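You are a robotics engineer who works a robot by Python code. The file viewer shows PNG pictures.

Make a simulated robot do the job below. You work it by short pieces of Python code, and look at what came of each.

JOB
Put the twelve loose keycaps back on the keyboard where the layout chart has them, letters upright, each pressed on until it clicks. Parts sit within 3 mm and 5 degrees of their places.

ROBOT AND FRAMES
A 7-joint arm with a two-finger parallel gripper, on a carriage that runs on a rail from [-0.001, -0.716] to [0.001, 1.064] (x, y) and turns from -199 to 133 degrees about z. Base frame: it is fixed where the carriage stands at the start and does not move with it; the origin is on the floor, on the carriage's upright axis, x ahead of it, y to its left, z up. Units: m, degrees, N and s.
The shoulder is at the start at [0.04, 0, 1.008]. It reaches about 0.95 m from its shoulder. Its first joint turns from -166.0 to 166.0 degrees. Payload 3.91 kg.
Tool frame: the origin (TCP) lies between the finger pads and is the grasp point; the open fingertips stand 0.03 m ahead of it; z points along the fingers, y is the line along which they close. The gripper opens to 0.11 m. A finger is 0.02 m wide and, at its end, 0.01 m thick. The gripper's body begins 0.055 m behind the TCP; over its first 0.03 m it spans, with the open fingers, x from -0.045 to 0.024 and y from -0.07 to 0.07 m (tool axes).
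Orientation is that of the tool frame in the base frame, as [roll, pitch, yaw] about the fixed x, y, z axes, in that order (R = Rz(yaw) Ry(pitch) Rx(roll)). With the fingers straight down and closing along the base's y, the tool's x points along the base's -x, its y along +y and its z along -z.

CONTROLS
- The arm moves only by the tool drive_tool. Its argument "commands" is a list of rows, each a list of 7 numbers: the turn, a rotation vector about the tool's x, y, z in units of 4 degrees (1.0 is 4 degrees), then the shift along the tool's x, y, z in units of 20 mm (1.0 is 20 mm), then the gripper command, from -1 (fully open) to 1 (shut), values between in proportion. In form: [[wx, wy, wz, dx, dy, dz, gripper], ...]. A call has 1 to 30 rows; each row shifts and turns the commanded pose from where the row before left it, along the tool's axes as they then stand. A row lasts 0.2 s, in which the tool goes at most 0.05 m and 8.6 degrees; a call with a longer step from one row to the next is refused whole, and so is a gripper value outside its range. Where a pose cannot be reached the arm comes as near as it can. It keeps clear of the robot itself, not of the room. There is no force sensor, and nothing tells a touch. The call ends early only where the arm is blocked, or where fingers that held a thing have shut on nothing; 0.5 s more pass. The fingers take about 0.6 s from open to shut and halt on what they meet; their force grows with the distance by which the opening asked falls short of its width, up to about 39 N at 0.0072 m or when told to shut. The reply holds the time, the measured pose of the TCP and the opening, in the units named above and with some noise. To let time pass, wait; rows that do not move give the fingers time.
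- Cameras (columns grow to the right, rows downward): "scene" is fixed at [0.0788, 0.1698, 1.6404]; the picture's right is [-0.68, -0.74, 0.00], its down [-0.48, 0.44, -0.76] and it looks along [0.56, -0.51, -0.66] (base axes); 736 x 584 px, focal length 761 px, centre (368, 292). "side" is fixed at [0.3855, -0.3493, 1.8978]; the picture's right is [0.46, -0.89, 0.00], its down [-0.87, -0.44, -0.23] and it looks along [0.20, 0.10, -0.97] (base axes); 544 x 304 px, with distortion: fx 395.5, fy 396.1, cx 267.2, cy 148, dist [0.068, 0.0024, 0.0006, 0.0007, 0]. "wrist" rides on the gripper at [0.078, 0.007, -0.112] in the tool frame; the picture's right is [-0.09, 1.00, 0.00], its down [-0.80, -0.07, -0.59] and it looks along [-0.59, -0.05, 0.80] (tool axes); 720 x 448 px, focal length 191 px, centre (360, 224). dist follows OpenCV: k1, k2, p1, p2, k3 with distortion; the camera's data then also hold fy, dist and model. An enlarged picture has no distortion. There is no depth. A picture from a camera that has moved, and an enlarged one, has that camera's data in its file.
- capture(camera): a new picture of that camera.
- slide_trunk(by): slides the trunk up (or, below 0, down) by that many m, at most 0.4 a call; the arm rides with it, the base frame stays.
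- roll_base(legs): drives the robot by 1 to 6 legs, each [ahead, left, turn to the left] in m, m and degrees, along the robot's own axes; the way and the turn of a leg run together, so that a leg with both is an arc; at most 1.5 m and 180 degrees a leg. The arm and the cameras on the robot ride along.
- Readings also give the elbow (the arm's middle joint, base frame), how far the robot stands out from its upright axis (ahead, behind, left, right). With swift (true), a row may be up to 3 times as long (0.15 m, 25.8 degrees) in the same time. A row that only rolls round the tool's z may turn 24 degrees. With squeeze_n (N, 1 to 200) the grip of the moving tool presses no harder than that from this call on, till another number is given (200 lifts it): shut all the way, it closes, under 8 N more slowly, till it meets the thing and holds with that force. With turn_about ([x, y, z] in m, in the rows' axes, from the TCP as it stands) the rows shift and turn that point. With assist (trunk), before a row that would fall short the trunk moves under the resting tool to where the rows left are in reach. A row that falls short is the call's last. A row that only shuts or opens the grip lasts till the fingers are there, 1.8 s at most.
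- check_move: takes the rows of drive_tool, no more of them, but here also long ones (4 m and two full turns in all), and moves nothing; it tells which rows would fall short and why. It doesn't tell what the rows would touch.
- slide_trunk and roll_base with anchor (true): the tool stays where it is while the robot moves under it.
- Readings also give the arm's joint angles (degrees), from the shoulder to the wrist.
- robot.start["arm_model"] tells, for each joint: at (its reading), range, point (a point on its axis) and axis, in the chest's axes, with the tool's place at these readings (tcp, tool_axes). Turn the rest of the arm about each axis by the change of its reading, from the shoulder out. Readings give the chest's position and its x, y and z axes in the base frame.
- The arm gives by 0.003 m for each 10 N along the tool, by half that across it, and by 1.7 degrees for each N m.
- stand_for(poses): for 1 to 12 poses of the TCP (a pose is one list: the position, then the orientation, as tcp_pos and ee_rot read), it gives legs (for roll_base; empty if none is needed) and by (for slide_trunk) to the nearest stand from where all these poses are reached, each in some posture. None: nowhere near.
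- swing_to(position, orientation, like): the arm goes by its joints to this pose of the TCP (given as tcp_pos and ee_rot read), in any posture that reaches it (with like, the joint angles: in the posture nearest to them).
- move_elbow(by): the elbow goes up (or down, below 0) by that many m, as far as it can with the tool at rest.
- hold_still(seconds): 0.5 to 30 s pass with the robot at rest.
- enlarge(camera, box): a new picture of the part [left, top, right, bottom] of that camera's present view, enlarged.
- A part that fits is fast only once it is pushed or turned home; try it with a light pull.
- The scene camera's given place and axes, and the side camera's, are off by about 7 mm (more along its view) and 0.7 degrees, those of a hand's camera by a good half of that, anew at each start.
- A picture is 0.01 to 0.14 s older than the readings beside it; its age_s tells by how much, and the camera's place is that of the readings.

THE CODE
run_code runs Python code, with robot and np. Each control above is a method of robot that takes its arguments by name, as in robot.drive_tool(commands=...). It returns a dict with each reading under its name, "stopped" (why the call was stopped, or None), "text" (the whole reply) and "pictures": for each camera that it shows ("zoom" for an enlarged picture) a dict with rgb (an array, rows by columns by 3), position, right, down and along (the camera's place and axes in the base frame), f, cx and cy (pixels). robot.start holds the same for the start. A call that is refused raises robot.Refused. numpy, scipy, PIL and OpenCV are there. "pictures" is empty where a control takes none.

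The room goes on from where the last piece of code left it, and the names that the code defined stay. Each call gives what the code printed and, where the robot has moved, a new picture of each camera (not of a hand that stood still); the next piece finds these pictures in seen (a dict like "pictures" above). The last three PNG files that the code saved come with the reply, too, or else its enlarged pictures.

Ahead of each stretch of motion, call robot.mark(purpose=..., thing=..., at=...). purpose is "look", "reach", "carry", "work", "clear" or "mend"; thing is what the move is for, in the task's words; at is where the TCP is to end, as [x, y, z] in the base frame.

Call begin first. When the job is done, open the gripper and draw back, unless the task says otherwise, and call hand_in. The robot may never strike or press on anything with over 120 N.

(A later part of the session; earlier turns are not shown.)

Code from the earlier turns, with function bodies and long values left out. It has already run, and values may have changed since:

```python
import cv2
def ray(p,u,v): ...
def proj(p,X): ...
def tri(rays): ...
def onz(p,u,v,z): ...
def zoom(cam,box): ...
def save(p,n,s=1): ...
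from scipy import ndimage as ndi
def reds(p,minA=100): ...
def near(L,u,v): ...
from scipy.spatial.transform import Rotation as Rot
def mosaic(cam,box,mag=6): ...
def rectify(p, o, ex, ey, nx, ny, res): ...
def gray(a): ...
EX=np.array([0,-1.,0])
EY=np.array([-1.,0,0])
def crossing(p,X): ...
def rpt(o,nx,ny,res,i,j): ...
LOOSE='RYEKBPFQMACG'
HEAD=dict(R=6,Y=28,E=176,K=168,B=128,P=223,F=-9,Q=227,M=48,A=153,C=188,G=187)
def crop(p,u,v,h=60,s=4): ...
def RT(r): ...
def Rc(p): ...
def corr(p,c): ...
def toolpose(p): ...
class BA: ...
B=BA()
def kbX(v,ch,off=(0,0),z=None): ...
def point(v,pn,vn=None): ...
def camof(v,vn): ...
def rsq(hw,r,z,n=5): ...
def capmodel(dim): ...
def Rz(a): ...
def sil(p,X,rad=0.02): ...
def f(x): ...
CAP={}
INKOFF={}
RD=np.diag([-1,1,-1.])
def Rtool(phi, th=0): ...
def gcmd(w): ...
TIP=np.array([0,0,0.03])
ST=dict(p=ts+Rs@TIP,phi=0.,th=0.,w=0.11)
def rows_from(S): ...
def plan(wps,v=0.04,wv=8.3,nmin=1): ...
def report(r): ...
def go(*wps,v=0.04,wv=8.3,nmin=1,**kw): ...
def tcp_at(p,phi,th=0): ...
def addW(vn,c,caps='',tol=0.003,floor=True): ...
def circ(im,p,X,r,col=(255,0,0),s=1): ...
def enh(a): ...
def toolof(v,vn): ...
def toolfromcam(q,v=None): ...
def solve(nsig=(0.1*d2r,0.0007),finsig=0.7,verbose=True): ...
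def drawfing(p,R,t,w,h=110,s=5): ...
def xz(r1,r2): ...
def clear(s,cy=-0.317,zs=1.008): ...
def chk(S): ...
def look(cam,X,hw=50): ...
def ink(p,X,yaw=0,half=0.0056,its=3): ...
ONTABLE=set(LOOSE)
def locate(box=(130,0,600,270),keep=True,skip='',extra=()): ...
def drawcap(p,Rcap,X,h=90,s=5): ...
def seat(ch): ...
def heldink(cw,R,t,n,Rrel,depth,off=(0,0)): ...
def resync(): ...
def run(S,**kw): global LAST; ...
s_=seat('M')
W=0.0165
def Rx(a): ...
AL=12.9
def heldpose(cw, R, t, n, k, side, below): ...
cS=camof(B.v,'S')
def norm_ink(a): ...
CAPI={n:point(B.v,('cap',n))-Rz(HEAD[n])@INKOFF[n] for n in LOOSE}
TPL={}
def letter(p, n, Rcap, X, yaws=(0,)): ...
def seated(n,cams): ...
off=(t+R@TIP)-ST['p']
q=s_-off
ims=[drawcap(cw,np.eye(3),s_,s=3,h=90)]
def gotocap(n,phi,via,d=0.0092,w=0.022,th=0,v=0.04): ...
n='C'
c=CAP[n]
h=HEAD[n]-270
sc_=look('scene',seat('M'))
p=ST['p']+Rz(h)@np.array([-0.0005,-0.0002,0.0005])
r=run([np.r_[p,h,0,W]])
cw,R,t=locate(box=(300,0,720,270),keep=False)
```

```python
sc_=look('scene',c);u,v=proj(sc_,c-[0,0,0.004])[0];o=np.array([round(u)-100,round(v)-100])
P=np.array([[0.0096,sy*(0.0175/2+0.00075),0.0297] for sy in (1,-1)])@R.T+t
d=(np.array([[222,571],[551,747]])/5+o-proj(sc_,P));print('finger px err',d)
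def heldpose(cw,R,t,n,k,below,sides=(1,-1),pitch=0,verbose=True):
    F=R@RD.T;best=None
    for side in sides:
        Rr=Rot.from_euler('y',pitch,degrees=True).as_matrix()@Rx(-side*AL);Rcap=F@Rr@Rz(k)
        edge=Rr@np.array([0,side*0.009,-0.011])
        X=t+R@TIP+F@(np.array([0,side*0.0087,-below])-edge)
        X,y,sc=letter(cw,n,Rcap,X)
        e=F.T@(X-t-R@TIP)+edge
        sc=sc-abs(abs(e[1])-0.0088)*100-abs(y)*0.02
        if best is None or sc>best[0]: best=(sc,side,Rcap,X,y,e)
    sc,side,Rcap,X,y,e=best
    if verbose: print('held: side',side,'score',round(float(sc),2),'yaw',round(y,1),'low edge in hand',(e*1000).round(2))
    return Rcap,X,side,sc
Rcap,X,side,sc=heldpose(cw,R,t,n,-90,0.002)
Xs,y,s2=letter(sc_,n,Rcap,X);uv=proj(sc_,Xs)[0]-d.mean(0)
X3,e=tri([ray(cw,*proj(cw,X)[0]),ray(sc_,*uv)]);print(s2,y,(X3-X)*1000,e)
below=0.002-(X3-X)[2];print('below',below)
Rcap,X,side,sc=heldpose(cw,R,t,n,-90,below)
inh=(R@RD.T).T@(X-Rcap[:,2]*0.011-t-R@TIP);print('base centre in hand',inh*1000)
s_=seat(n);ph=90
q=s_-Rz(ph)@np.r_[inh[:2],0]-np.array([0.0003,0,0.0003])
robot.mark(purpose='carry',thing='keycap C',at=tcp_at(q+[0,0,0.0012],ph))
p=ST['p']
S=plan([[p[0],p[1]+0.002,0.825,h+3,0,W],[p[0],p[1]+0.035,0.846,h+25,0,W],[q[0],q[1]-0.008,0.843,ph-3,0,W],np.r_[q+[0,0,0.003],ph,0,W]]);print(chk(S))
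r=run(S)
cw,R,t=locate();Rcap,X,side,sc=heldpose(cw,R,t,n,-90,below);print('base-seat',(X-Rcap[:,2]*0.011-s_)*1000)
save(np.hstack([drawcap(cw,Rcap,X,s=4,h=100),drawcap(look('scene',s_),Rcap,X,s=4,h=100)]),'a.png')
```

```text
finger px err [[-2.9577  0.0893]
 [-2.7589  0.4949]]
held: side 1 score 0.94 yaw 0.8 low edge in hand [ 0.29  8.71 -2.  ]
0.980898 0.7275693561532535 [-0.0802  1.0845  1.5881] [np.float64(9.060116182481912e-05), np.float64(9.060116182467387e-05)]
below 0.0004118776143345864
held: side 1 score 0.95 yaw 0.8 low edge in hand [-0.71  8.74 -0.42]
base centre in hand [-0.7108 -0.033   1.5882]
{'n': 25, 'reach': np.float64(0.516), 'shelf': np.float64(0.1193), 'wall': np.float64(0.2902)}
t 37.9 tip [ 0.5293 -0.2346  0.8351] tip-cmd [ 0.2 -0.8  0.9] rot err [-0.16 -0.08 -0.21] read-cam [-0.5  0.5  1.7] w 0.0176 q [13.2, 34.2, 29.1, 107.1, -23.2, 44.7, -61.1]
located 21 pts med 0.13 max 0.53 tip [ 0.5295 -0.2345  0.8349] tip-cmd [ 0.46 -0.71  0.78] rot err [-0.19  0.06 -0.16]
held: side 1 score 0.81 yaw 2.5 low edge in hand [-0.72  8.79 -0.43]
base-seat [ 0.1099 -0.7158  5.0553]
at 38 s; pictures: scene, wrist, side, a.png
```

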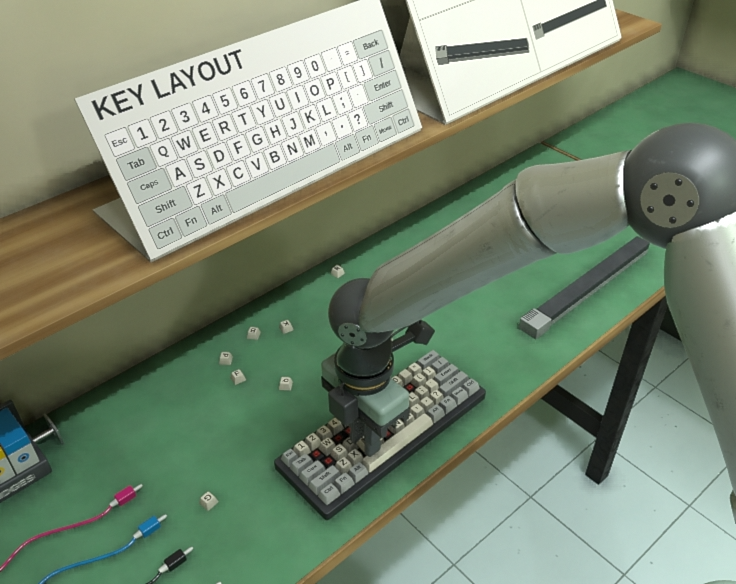

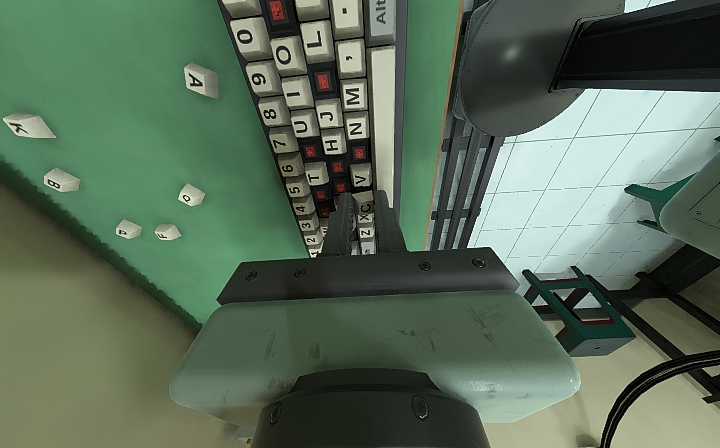

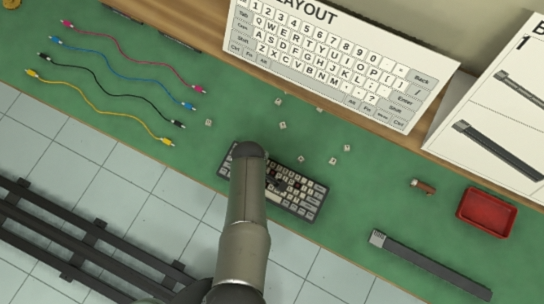

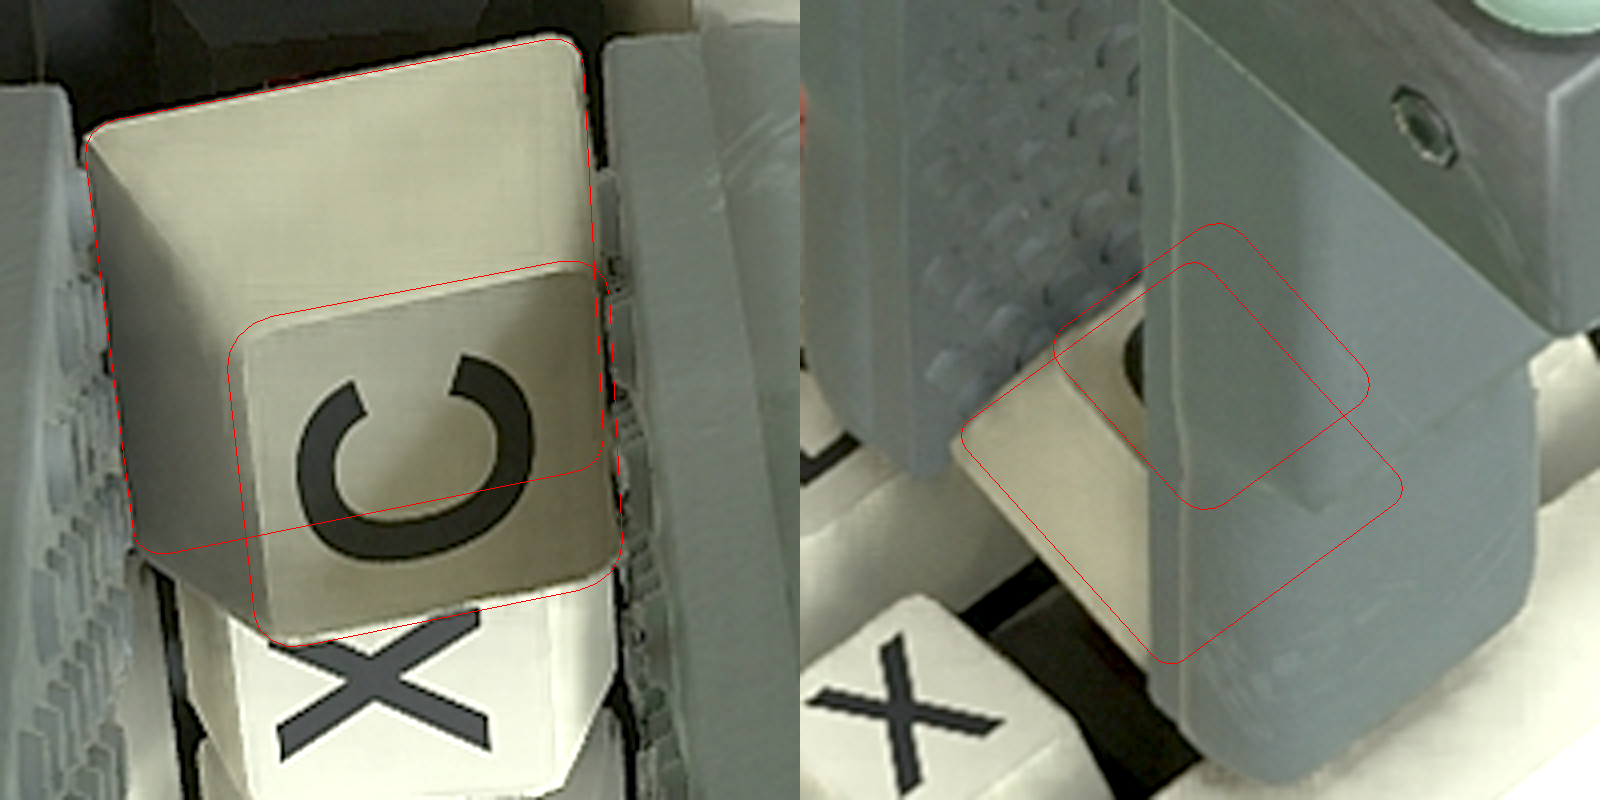

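```python
def flat(a):
    g=ndi.gaussian_filter(gray(a),1.5);bg=ndi.gaussian_filter(ndi.grey_closing(g,size=(33,33)),3)
    return np.clip(g/np.maximum(bg,1),0.3,0.85).astype(np.float32)
def letter(p,n,Rcap,X,yaws=(0,),rng=40):
    T,m=TPL[n];Tb=ndi.gaussian_filter(T,1.5);best=None
    Xi=X+Rcap@INKOFF[n];N=150+2*rng
    for y in yaws:
        Ry=Rcap@Rz(y);g=flat(rectify(p,Xi,Ry@EX,Ry@EY,N,N,0.0001))
        cc=cv2.matchTemplate(-g,Tb,cv2.TM_CCOEFF_NORMED,mask=m.astype(np.float32));cc[~np.isfinite(cc)]=-1;cc[cc>1]=-1
        j,i=np.unravel_index(np.argmax(cc),cc.shape)
        if best is None or cc[j,i]>best[0]: best=(cc[j,i],y,Xi+Ry@(EX*(i-rng)+EY*(j-rng))*0.0001)
    _,y0,Xi=best;tv=Tb[m];tv=(tv-tv.mean())/tv.std()
    def f(x):
        Ry=Rcap@Rz(y0+x[2]);g=ndi.gaussian_filter(flat(rectify(p,Xi+Rcap@np.array([x[0],x[1],0])*0.0001,Ry@EX,Ry@EY,150,150,0.0001)),1.5)[m]
        return -(g-g.mean())/(g.std()+1e-6)-tv
    x=np.zeros(3)
    for it in range(8):
        e=f(x);J=np.stack([(f(x+d)-f(x-d))/2 for d in np.eye(3)],1);x=x-np.clip(np.linalg.lstsq(J,e,rcond=None)[0],-3,3)
    e=f(x);Xi=Xi+Rcap@np.array([x[0],x[1],0])*0.0001
    return Xi-Rcap@Rz(y0+x[2])@INKOFF[n],y0+x[2],1-(e**2).mean()/2
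KBOX=(215,40,520,262)
def release(n,k,below,cw,R,t,gap=0.0010):
    s_=seat(n);Rcap,X,side,sc=heldpose(cw,R,t,n,k,below);e=X-Rcap[:,2]*0.011-s_;tip=t+R@TIP
    p=ST['p']+[-e[0],-e[1],s_[2]+gap-tip[2]];print('corr',((p-ST['p'])*1000).round(2))
    assert sc>0.8 and np.linalg.norm(e[:2])<0.003
    run([np.r_[p,ST['phi'],ST['th'],ST['w']],np.r_[p,ST['phi'],ST['th'],ST['w']],np.r_[p,ST['phi'],ST['th'],0.0215]])
    return inspect(n)
def inspect(n):
    s_=seat(n);cw,R,t=locate(box=KBOX,keep=False);sc_=look('scene',s_);seated(n,[cw,sc_])
    save(np.hstack([drawcap(cw,np.eye(3),s_,s=3,h=130),drawcap(sc_,np.eye(3),s_,s=3,h=130)]),'a.png')
    return cw,R,t
cw,R,t=release(n,-90,0.0012,cw,R,t)
```

```text
held: side 1 score 0.97 yaw 0.4 low edge in hand [-0.24  8.73 -1.21]
corr [-0.17  0.24 -2.48]
t 38.8 tip [ 0.5291 -0.2342  0.8322] tip-cmd [ 0.2 -0.6  0.6] rot err [-0.27 -0.02 -0.18] read-cam [ 0.  -0.1 -0.4] w 0.0213 q [13.0, 34.5, 28.9, 107.2, -23.3, 44.3, -60.9]
located 17 pts med 0.09 max 0.25 tip [ 0.5295 -0.2345  0.832 ] tip-cmd [ 0.63 -0.97  0.36] rot err [-0.21  0.05 -0.27]
  C wrist [0.18 0.46] yaw -0.8 score 0.98
  C scene [ 0.9  -0.78] yaw -3.5 score 0.65
at 39 s; pictures: scene, wrist, side, a.png
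```

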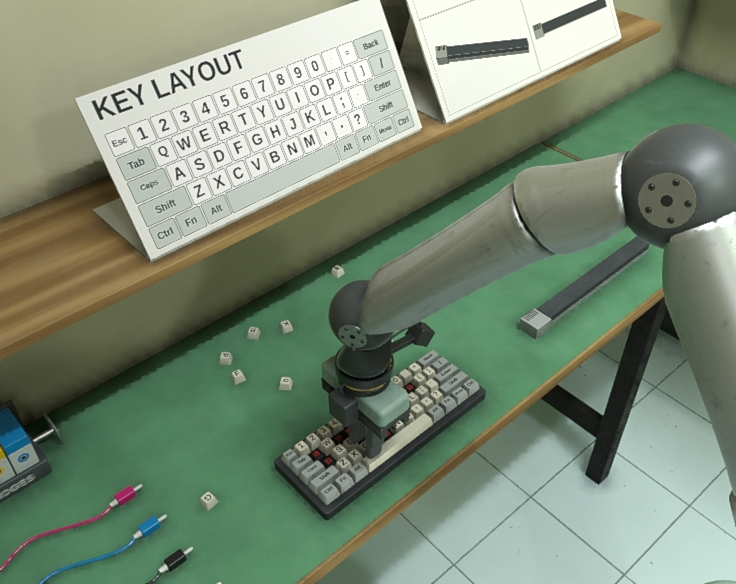

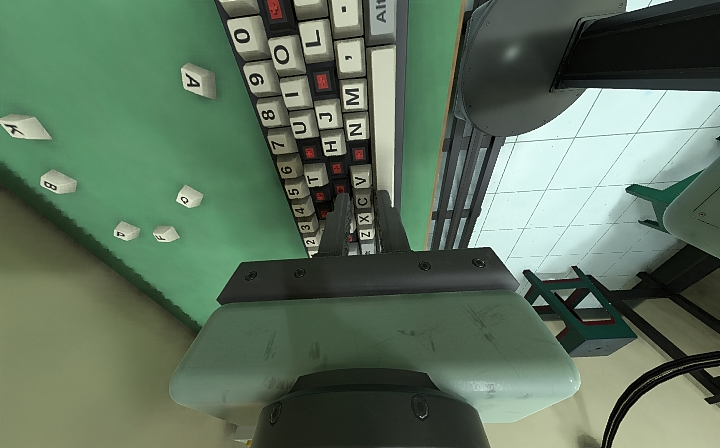

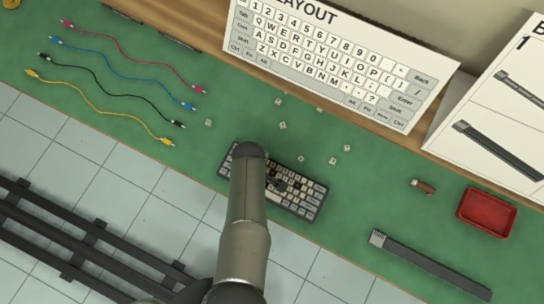

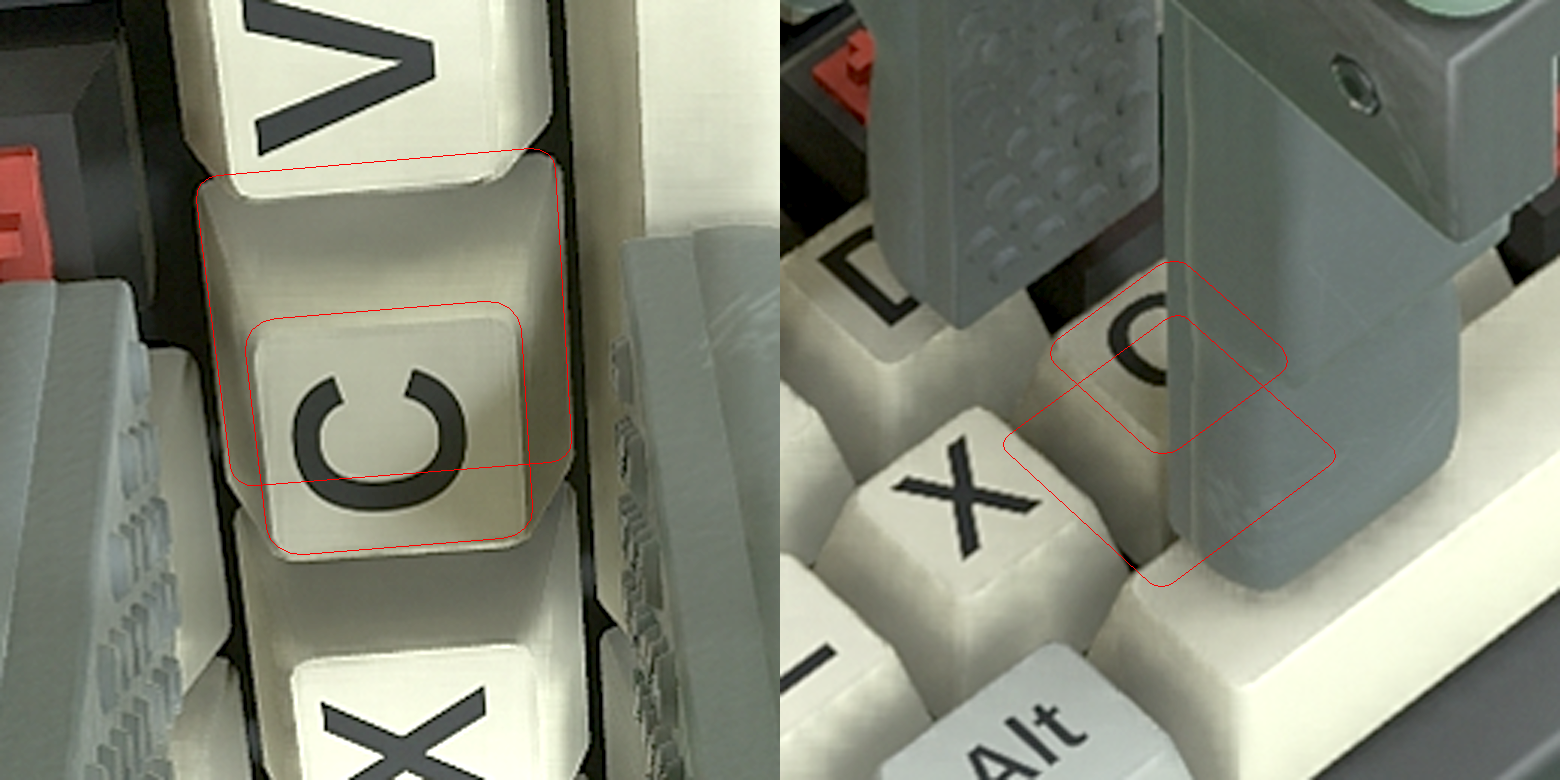

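```python
DONE=['M']
def press(n,cw,R,t,ph=None):
    s_=seat(n);off=(t+R@TIP)-ST['p'];q=s_-off;ph=ST['phi']
    robot.mark(purpose='work',thing='keycap '+n,at=tcp_at(s_,ph))
    run([np.r_[q+[0,0,0.0035],ph,0,0.0215],np.r_[q+[0,0,0.003],ph,0,0.0],np.r_[q+[0,0,0.001],ph,0,0.0],np.r_[q+[0,0,-0.002],ph,0,0.0],np.r_[q+[0,0,-0.005],ph,0,0.0]])
    cw,R,t=locate(box=KBOX,keep=False);e=(t+R@TIP-s_)*1000;print('PRESSED',n,'tip-seat',e.round(2))
    assert e[2]<0.75
    DONE.append(n)
def grab(n,k,box=(0,0,720,290),d=0.0091,close=True):
    c=CAP[n];h=ST['phi']
    cw,R,t=locate(box=box);e=Rz(h).T@(c-t-R@TIP);print('cap-tip',(e*1000).round(2))
    if DONE: seated(DONE[-1],[look('scene',seat(DONE[-1]))])
    assert np.linalg.norm(e[:2])<0.002
    p=ST['p']+Rz(h)@np.array([e[0],e[1]+0.0005,e[2]-d])*0.8
    ONTABLE.discard(n)
    r=run([np.r_[p,h,ST['th'],W]])
    cw,R,t=locate(box=box,keep=False);e=Rz(h).T@(c-t-R@TIP);print('cap-tip',(e*1000).round(2))
    # depth in the hand, from the cap keeping its fore-aft place
    Rcap,X,side,sc=heldpose(cw,R,t,n,k,0.0015)
    ex=(Rz(h).T@(X-c))[0];below=0.0015-ex/0.62;print('below est',round(below*1000,2),'bench',round((0.011-e[2])*1000,2))
    below=float(np.clip(below,0.0003,0.011-e[2]+0.0002))
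    Rcap,X,side,sc=heldpose(cw,R,t,n,k,below)
    save(np.hstack([drawcap(cw,Rcap,X,s=4,h=100),drawcap(look('scene',c),Rcap,X,s=4,h=100)]),'b.png')
    inh=(R@RD.T).T@(X-Rcap[:,2]*0.011-t-R@TIP)
    return below,inh,sc,r['gripper_width']
press('C',cw,R,t)
n='G';c=CAP[n];h=HEAD[n]-90;p=ST['p']
r=gotocap(n,h,[[p[0],p[1],0.838,90,0,0],[p[0]+0.015,p[1]+0.03,0.847,91,0,0.022],[c[0]-0.012,c[1]-0.028,0.840,h-1,0,0.022]])
below,inh,sc,w=grab(n,90)
```

```text
t 40.2 tip [ 0.5292 -0.2342  0.832 ] tip-cmd [ 0.4 -0.7  5.9] rot err [-0.28 -0.13 -0.18] read-cam [ 0.  -0.1 -0.4] w 0.0 q [12.9, 34.6, 28.8, 107.2, -23.4, 44.2, -60.8]
located 16 pts med 0.1 max 0.27 tip [ 0.5296 -0.2345  0.8318] tip-cmd [ 0.82 -1.    5.72] rot err [-0.24 -0.1  -0.27]
PRESSED C tip-seat [ 0.19 -0.03  0.36]
{'n': 9, 'reach': np.float64(0.639), 'shelf': np.float64(0.041), 'wall': np.float64(0.2029)}
t 42.4 tip [ 0.6192 -0.0452  0.8007] tip-cmd [ 1.6 -0.2  0.9] rot err [-0.16 -0.03 -0.19] read-cam [-1.3  0.8  1.4] w 0.0216 q [-9.3, 55.3, 27.8, 72.8, -26.9, 58.3, -55.9]
located 1 pts med 0.02 max 0.02 tip [ 0.6194 -0.0459  0.8002] tip-cmd [ 1.81 -0.87  0.42] rot err [-0.2  -0.04 -0.2 ]
cap-tip [1.1  1.69 8.78]
  C scene [ 0.27 -0.06] yaw -0.8 score 1.0
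Traceback (most recent call last):
  File "code42", line 30, in <module>
    below,inh,sc,w=grab(n,90)
                   ~~~~^^^^^^
  File "code42", line 14, in grab
    assert np.linalg.norm(e[:2])<0.002
           ^^^^^^^^^^^^^^^^^^^^^^^^^^^
AssertionError
at 42 s; pictures: scene, wrist, side, 775_zoom.png, 776_zoom.png, 777_zoom.png
```

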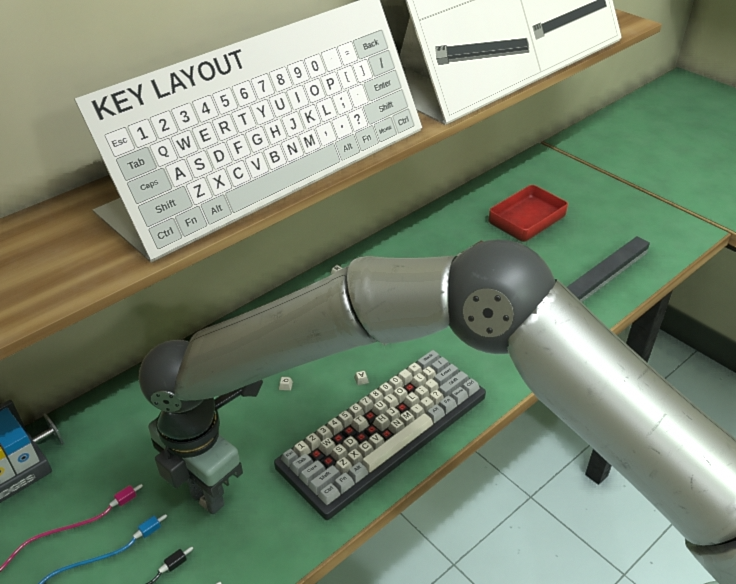

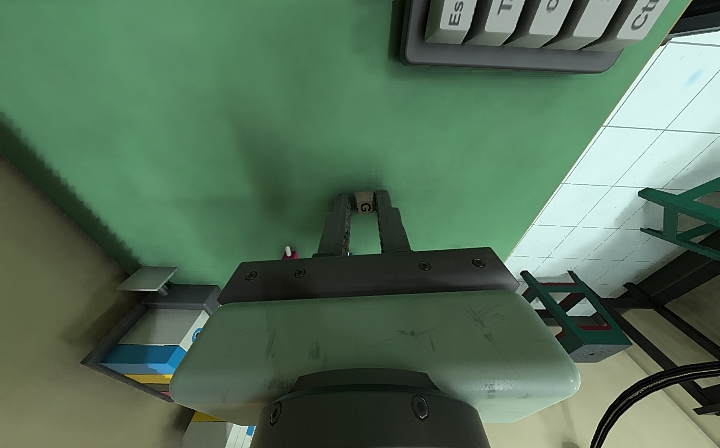

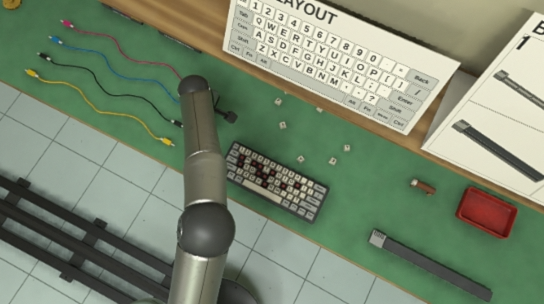

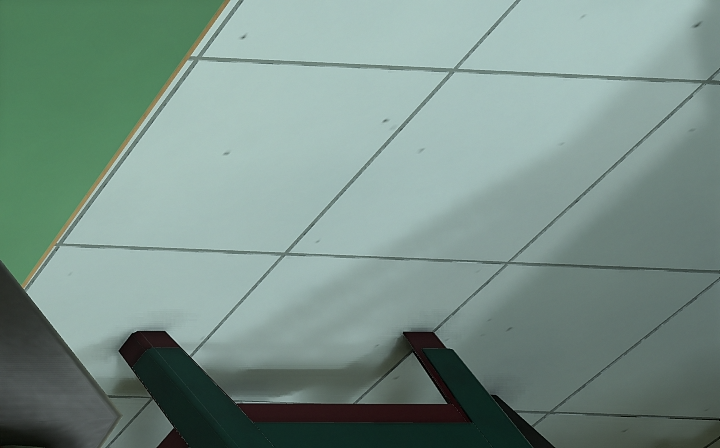

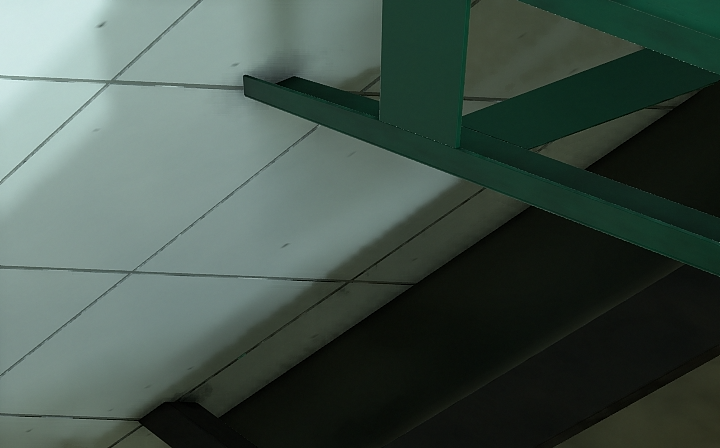

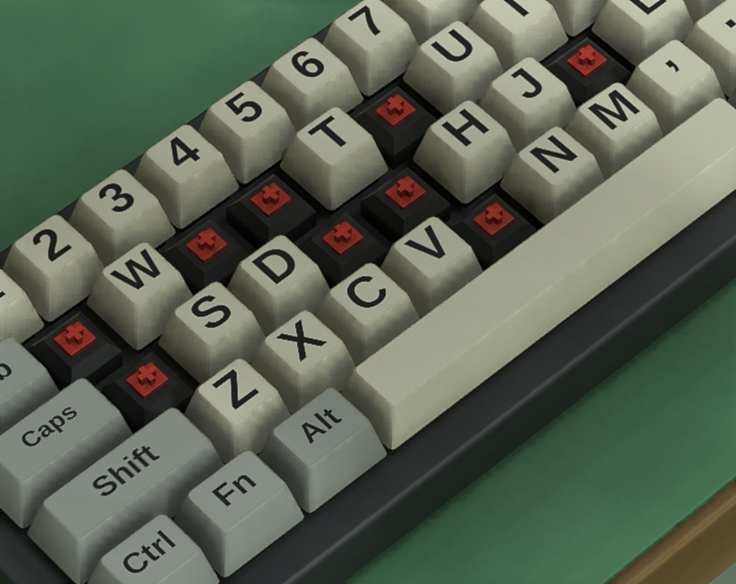

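```python
def grab(n,k,box=(0,0,720,290),d=0.0091):
    c=CAP[n];h=ST['phi']
    cw,R,t=locate(box=box);e=Rz(h).T@(c-t-R@TIP);print('cap-tip',(e*1000).round(2))
    if DONE: seated(DONE[-1],[look('scene',seat(DONE[-1]))])
    save(drawcap(cw,Rz(h),c,s=3,h=120),'a.png')
    assert np.linalg.norm(e[:2])<0.003
    p=ST['p']+Rz(h)@np.array([e[0],e[1]+0.0005,e[2]-d])*0.9
    ONTABLE.discard(n)
    r=run([np.r_[p,h,ST['th'],ST['w']],np.r_[p,h,ST['th'],W]])
    cw,R,t=locate(box=box,keep=False);e=Rz(h).T@(c-t-R@TIP);print('cap-tip',(e*1000).round(2))
    Rcap,X,side,sc=heldpose(cw,R,t,n,k,0.0015)
    ex=(Rz(h).T@(X-c))[0];below=0.0015-ex/0.62;print('below est',round(below*1000,2),'bench',round((0.011-e[2])*1000,2))
    below=float(np.clip(below,0.0006,max(0.0008,0.011-e[2]+0.0002)))
    Rcap,X,side,sc=heldpose(cw,R,t,n,k,below)
    save(np.hstack([drawcap(cw,Rcap,X,s=4,h=100),drawcap(look('scene',c),Rcap,X,s=4,h=100)]),'b.png')
    inh=(R@RD.T).T@(X-Rcap[:,2]*0.011-t-R@TIP)
    return below,inh,sc,r['gripper_width']
below,inh,sc,w=grab(n,90,box=(300,160,420,235))
```

```text
located 1 pts med 0.02 max 0.02 tip [ 0.6194 -0.0459  0.8002] tip-cmd [ 1.81 -0.87  0.42] rot err [-0.2  -0.04 -0.2 ]
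cap-tip [1.09 1.69 8.78]
  C scene [ 0.27 -0.06] yaw -0.8 score 1.0
t 44.0 tip [ 0.6163 -0.0448  0.7985] tip-cmd [ 0.8 -0.5 -1. ] rot err [-0.01  0.16 -0.17] read-cam [0.6 0.  1.8] w 0.0172 q [-9.1, 55.1, 27.9, 73.3, -26.7, 58.1, -56.0]
NO FEATURES
cap-tip [-0.38 -1.25 10.51]
held: side 1 score 0.86 yaw -1.6 low edge in hand [-0.71  8.07 -1.36]
below est 2.03 bench 0.49
held: side 1 score 0.86 yaw -1.7 low edge in hand [-1.14  8.09 -0.66]
at 44 s; pictures: scene, wrist, side, a.png, b.png
```

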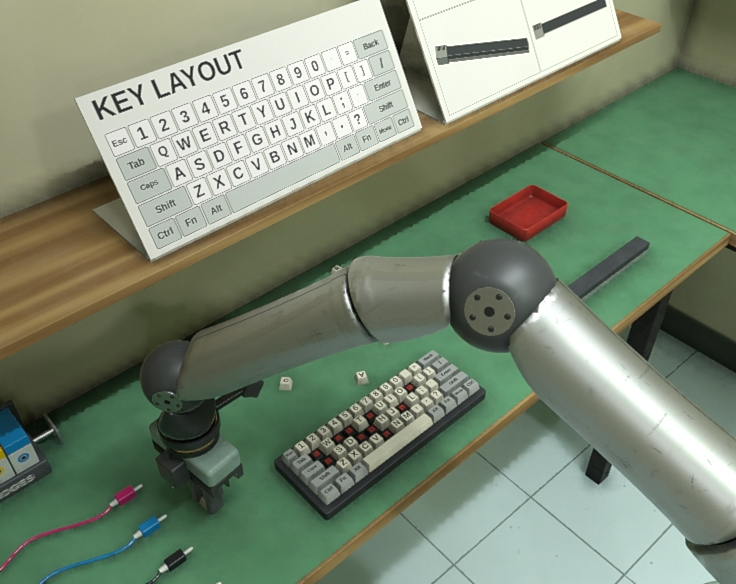

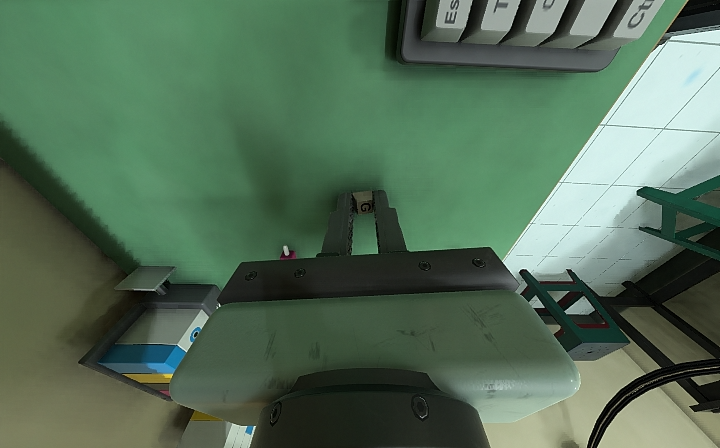

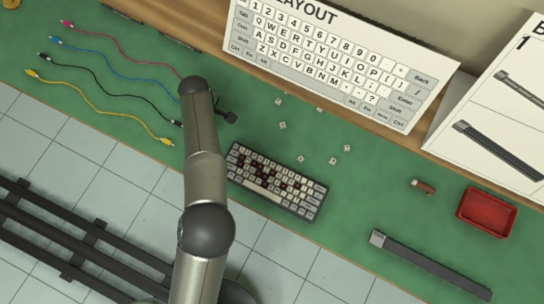

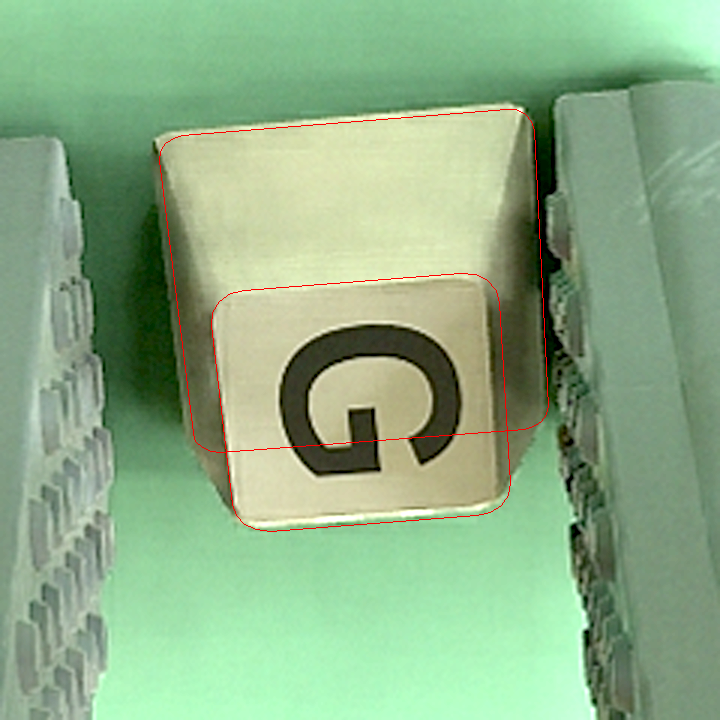

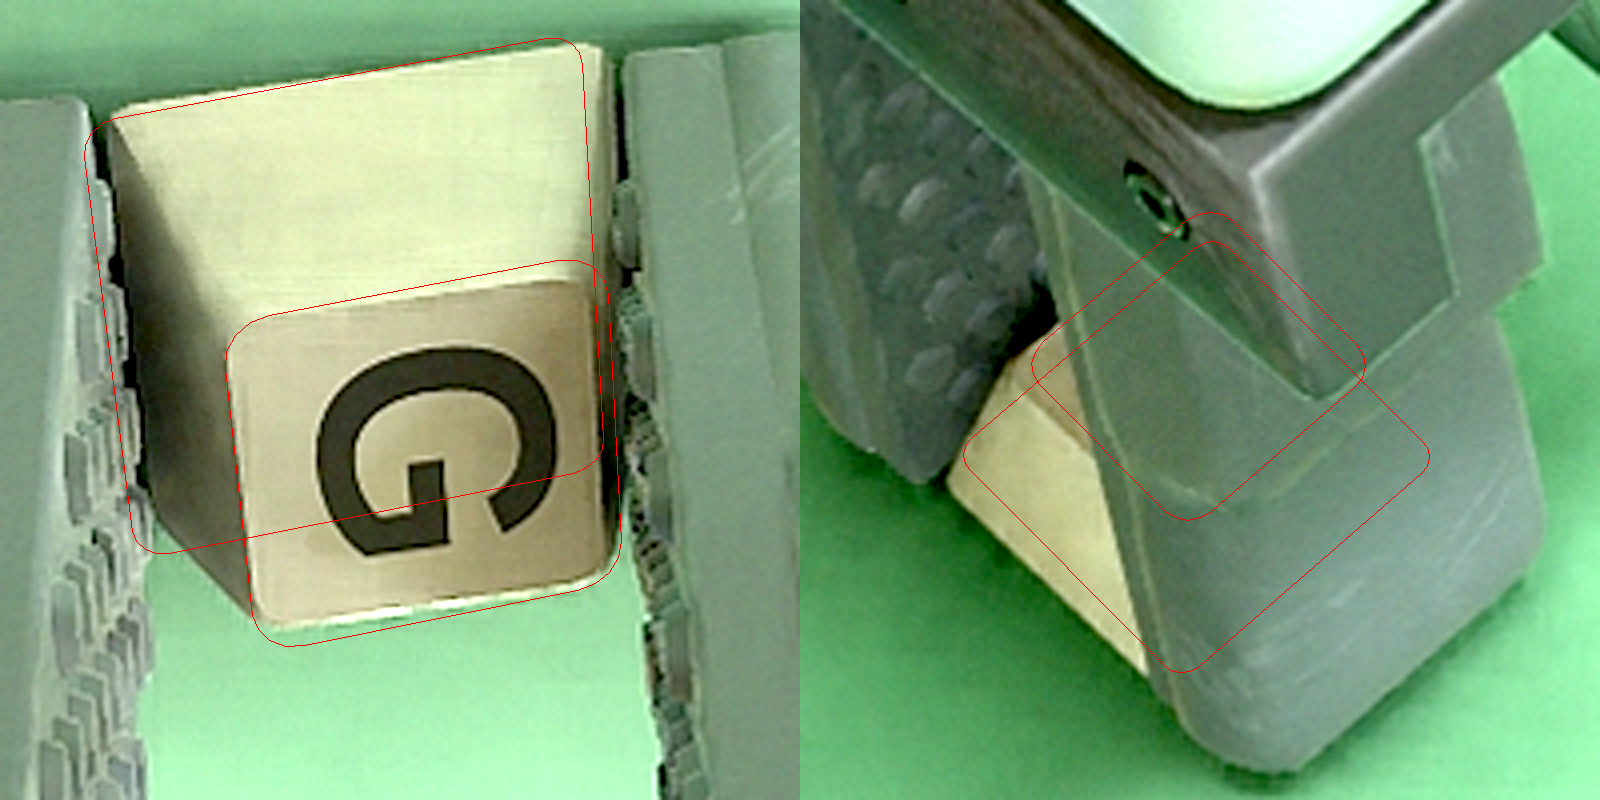

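```python
def heldpose(cw,R,t,n,k,below,pitch=0,verbose=True):
    F=R@Rtool(0,ST['th']).T;roll=6.
    for it in range(4):
        side=1 if roll>=0 else -1
        Rr=Rot.from_euler('y',pitch,degrees=True).as_matrix()@Rx(-roll);Rcap=F@Rr@Rz(k)
        edge=Rr@np.array([0,side*0.009,-0.011]);bc=Rr@np.array([0,0,-0.011])
        X=t+R@TIP+F@np.array([-bc[0],-bc[1],-below-edge[2]])
        X,y,sc=letter(cw,n,Rcap,X)
        e=F.T@(X-t-R@TIP)+bc
        if it<3: roll=float(np.clip(roll+np.degrees((e[1]-0.00005)/0.011),-14.5,14.5))
    if verbose: print('held: roll',round(roll,1),'score',round(float(sc),2),'yaw',round(y,1),'base centre in hand',(e*1000).round(2))
    return Rcap,X,roll,sc
s_=seat(n);ph=-90
robot.mark(purpose='carry',thing='keycap G',at=tcp_at(s_+[0,0,0.0014],ph))
below=0.0018
cw=look('wrist',c);R,t=toolfromcam(cw);heldpose(cw,R,t,n,90,below)
r=run([np.r_[ST['p']+[0,0,0.005],h,0,W]])
cw=look('wrist',c);R,t=toolfromcam(cw);Rcap,X,roll,sc=heldpose(cw,R,t,n,90,below)
save(np.hstack([drawcap(cw,Rcap,X,s=4,h=100),drawcap(look('scene',c),Rcap,X,s=4,h=100)]),'b.png')
```

```text
held: roll 8.7 score 0.99 yaw -0.5 base centre in hand [-0.13  0.05 -0.44]
t 44.5 tip [ 0.6184 -0.0444  0.8044] tip-cmd [ 2.9 -0.1 -0.1] rot err [ 0.11 -0.01 -0.15] read-cam [-1.6 -0.9  1.5] w 0.0175 q [-9.1, 54.7, 28.0, 73.2, -26.6, 58.4, -56.1]
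held: roll 14.5 score 0.99 yaw -0.1 base centre in hand [0.01 0.2  0.4 ]
at 45 s; pictures: scene, wrist, side, b.png
```

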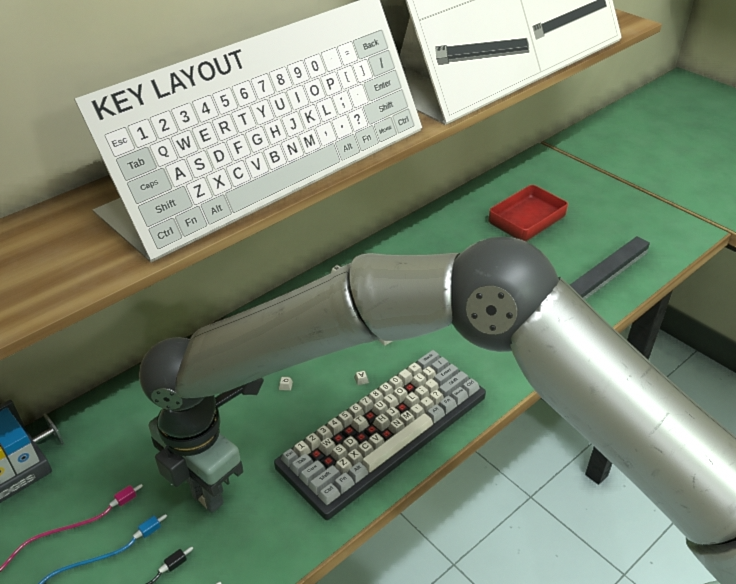

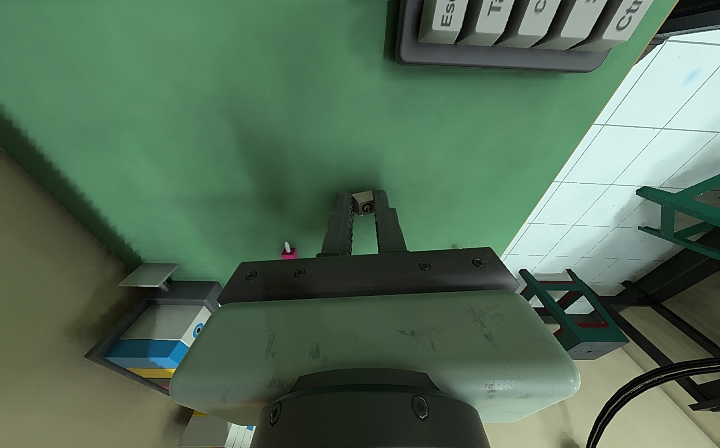

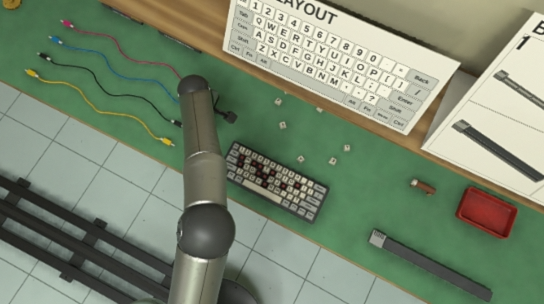

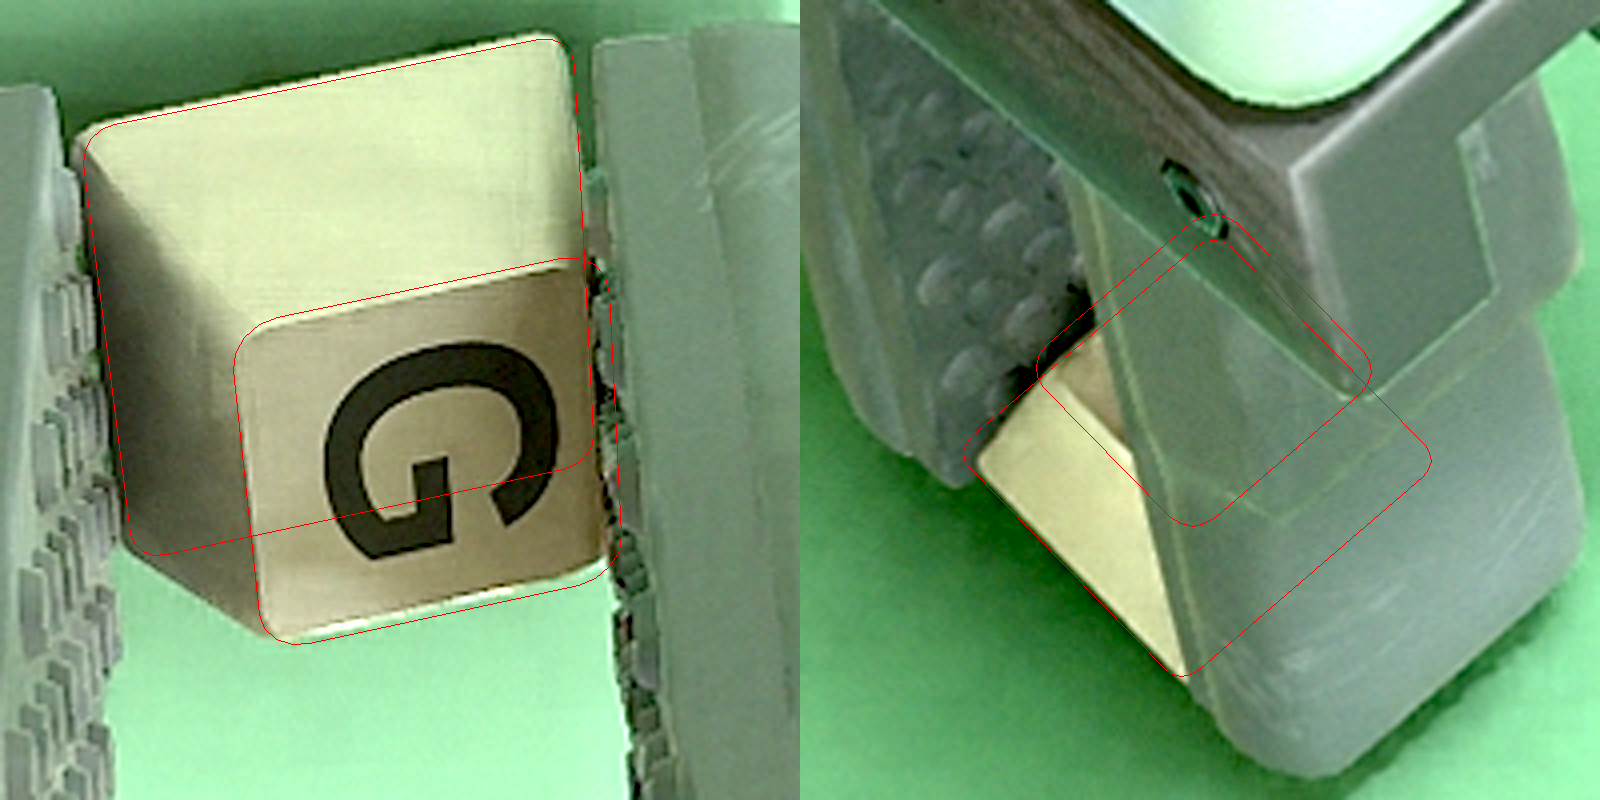

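```python
def carry(n,k,ph,via,below,inh=(0,0),th=0,gap=0.003,v=0.04):
    s_=seat(n);q=s_-Rz(ph)@np.r_[inh[:2],0]-np.array([0.0005,-0.0004,0.0003])
    robot.mark(purpose='carry',thing='keycap '+n,at=tcp_at(s_+[0,0,0.0014],ph,th))
    S=plan(via+[np.r_[q+[0,0,gap],ph,th,W]],v=v);kk=chk(S);print(kk);assert kk['shelf']>0.009 and kk['wall']>0.01
    r=run(S)
    cw,R,t=locate(box=KBOX);Rcap,X,roll,sc=heldpose(cw,R,t,n,k,below);print('base-seat',(X-Rcap[:,2]*0.011-s_)*1000)
    save(np.hstack([drawcap(cw,Rcap,X,s=4,h=100),drawcap(look('scene',s_),Rcap,X,s=4,h=100)]),'b.png')
    return cw,R,t
def release(n,k,below,cw,R,t,gap=0.0014):
    s_=seat(n);Rcap,X,side,sc=heldpose(cw,R,t,n,k,below,verbose=False);e=X-Rcap[:,2]*0.011-s_;tip=t+R@TIP
    p=ST['p']+[-e[0],-e[1],s_[2]+gap-tip[2]];print('corr',((p-ST['p'])*1000).round(2))
    assert sc>0.85 and np.linalg.norm(e[:2])<0.003
    run([np.r_[p,ST['phi'],ST['th'],ST['w']],np.r_[p,ST['phi'],ST['th'],ST['w']],np.r_[p,ST['phi'],ST['th'],0.0215]])
    return inspect(n)
p=ST['p']
cw,R,t=carry(n,90,-90,[[p[0]-0.002,p[1]-0.004,0.828,h-4,0,W],[p[0]-0.015,p[1]-0.045,0.847,h-30,0,W],[s_[0]+0.002,s_[1]+0.007,0.843,-87,0,W]],0.0015)
cw,R,t=release(n,90,0.0015,cw,R,t)
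```

```text
{'n': 26, 'reach': np.float64(0.636), 'shelf': np.float64(0.0413), 'wall': np.float64(0.2066)}
t 50.2 tip [ 0.5478 -0.2624  0.8339] tip-cmd [-0.1  0.2 -0.3] rot err [ 0.09  0.03 -0.25] read-cam [-1.6 -0.7  1.6] w 0.0175 q [-16.8, 33.5, -14.3, 104.3, 11.4, 43.6, 87.0]
located 11 pts med 0.15 max 0.39 tip [ 0.5479 -0.2631  0.8342] tip-cmd [ 0.08 -0.54  0.09] rot err [ 0.01  0.04 -0.26]
held: roll 14.5 score 0.99 yaw 0.0 base centre in hand [-0.2   0.18  0.71]
base-seat [-0.2433  0.0531  3.4939]
corr [ 0.24 -0.05 -1.39]
t 50.8 tip [ 0.5479 -0.2638  0.8326] tip-cmd [-0.2 -1.2 -0.1] rot err [ 0.06  0.1  -0.23] read-cam [-0.3  1.5  1.9] w 0.0212 q [-16.8, 33.6, -14.3, 104.3, 11.4, 43.5, 86.9]
located 12 pts med 0.13 max 0.32 tip [ 0.5479 -0.263   0.8329] tip-cmd [-0.18 -0.41  0.09] rot err [-0.04  0.07 -0.2 ]
  G wrist [-0.02 -0.49] yaw 1.4 score 0.99
  G scene [ 0.79 -0.39] yaw -2.7 score 0.7
at 51 s; pictures: scene, wrist, side, b.png, a.png
```

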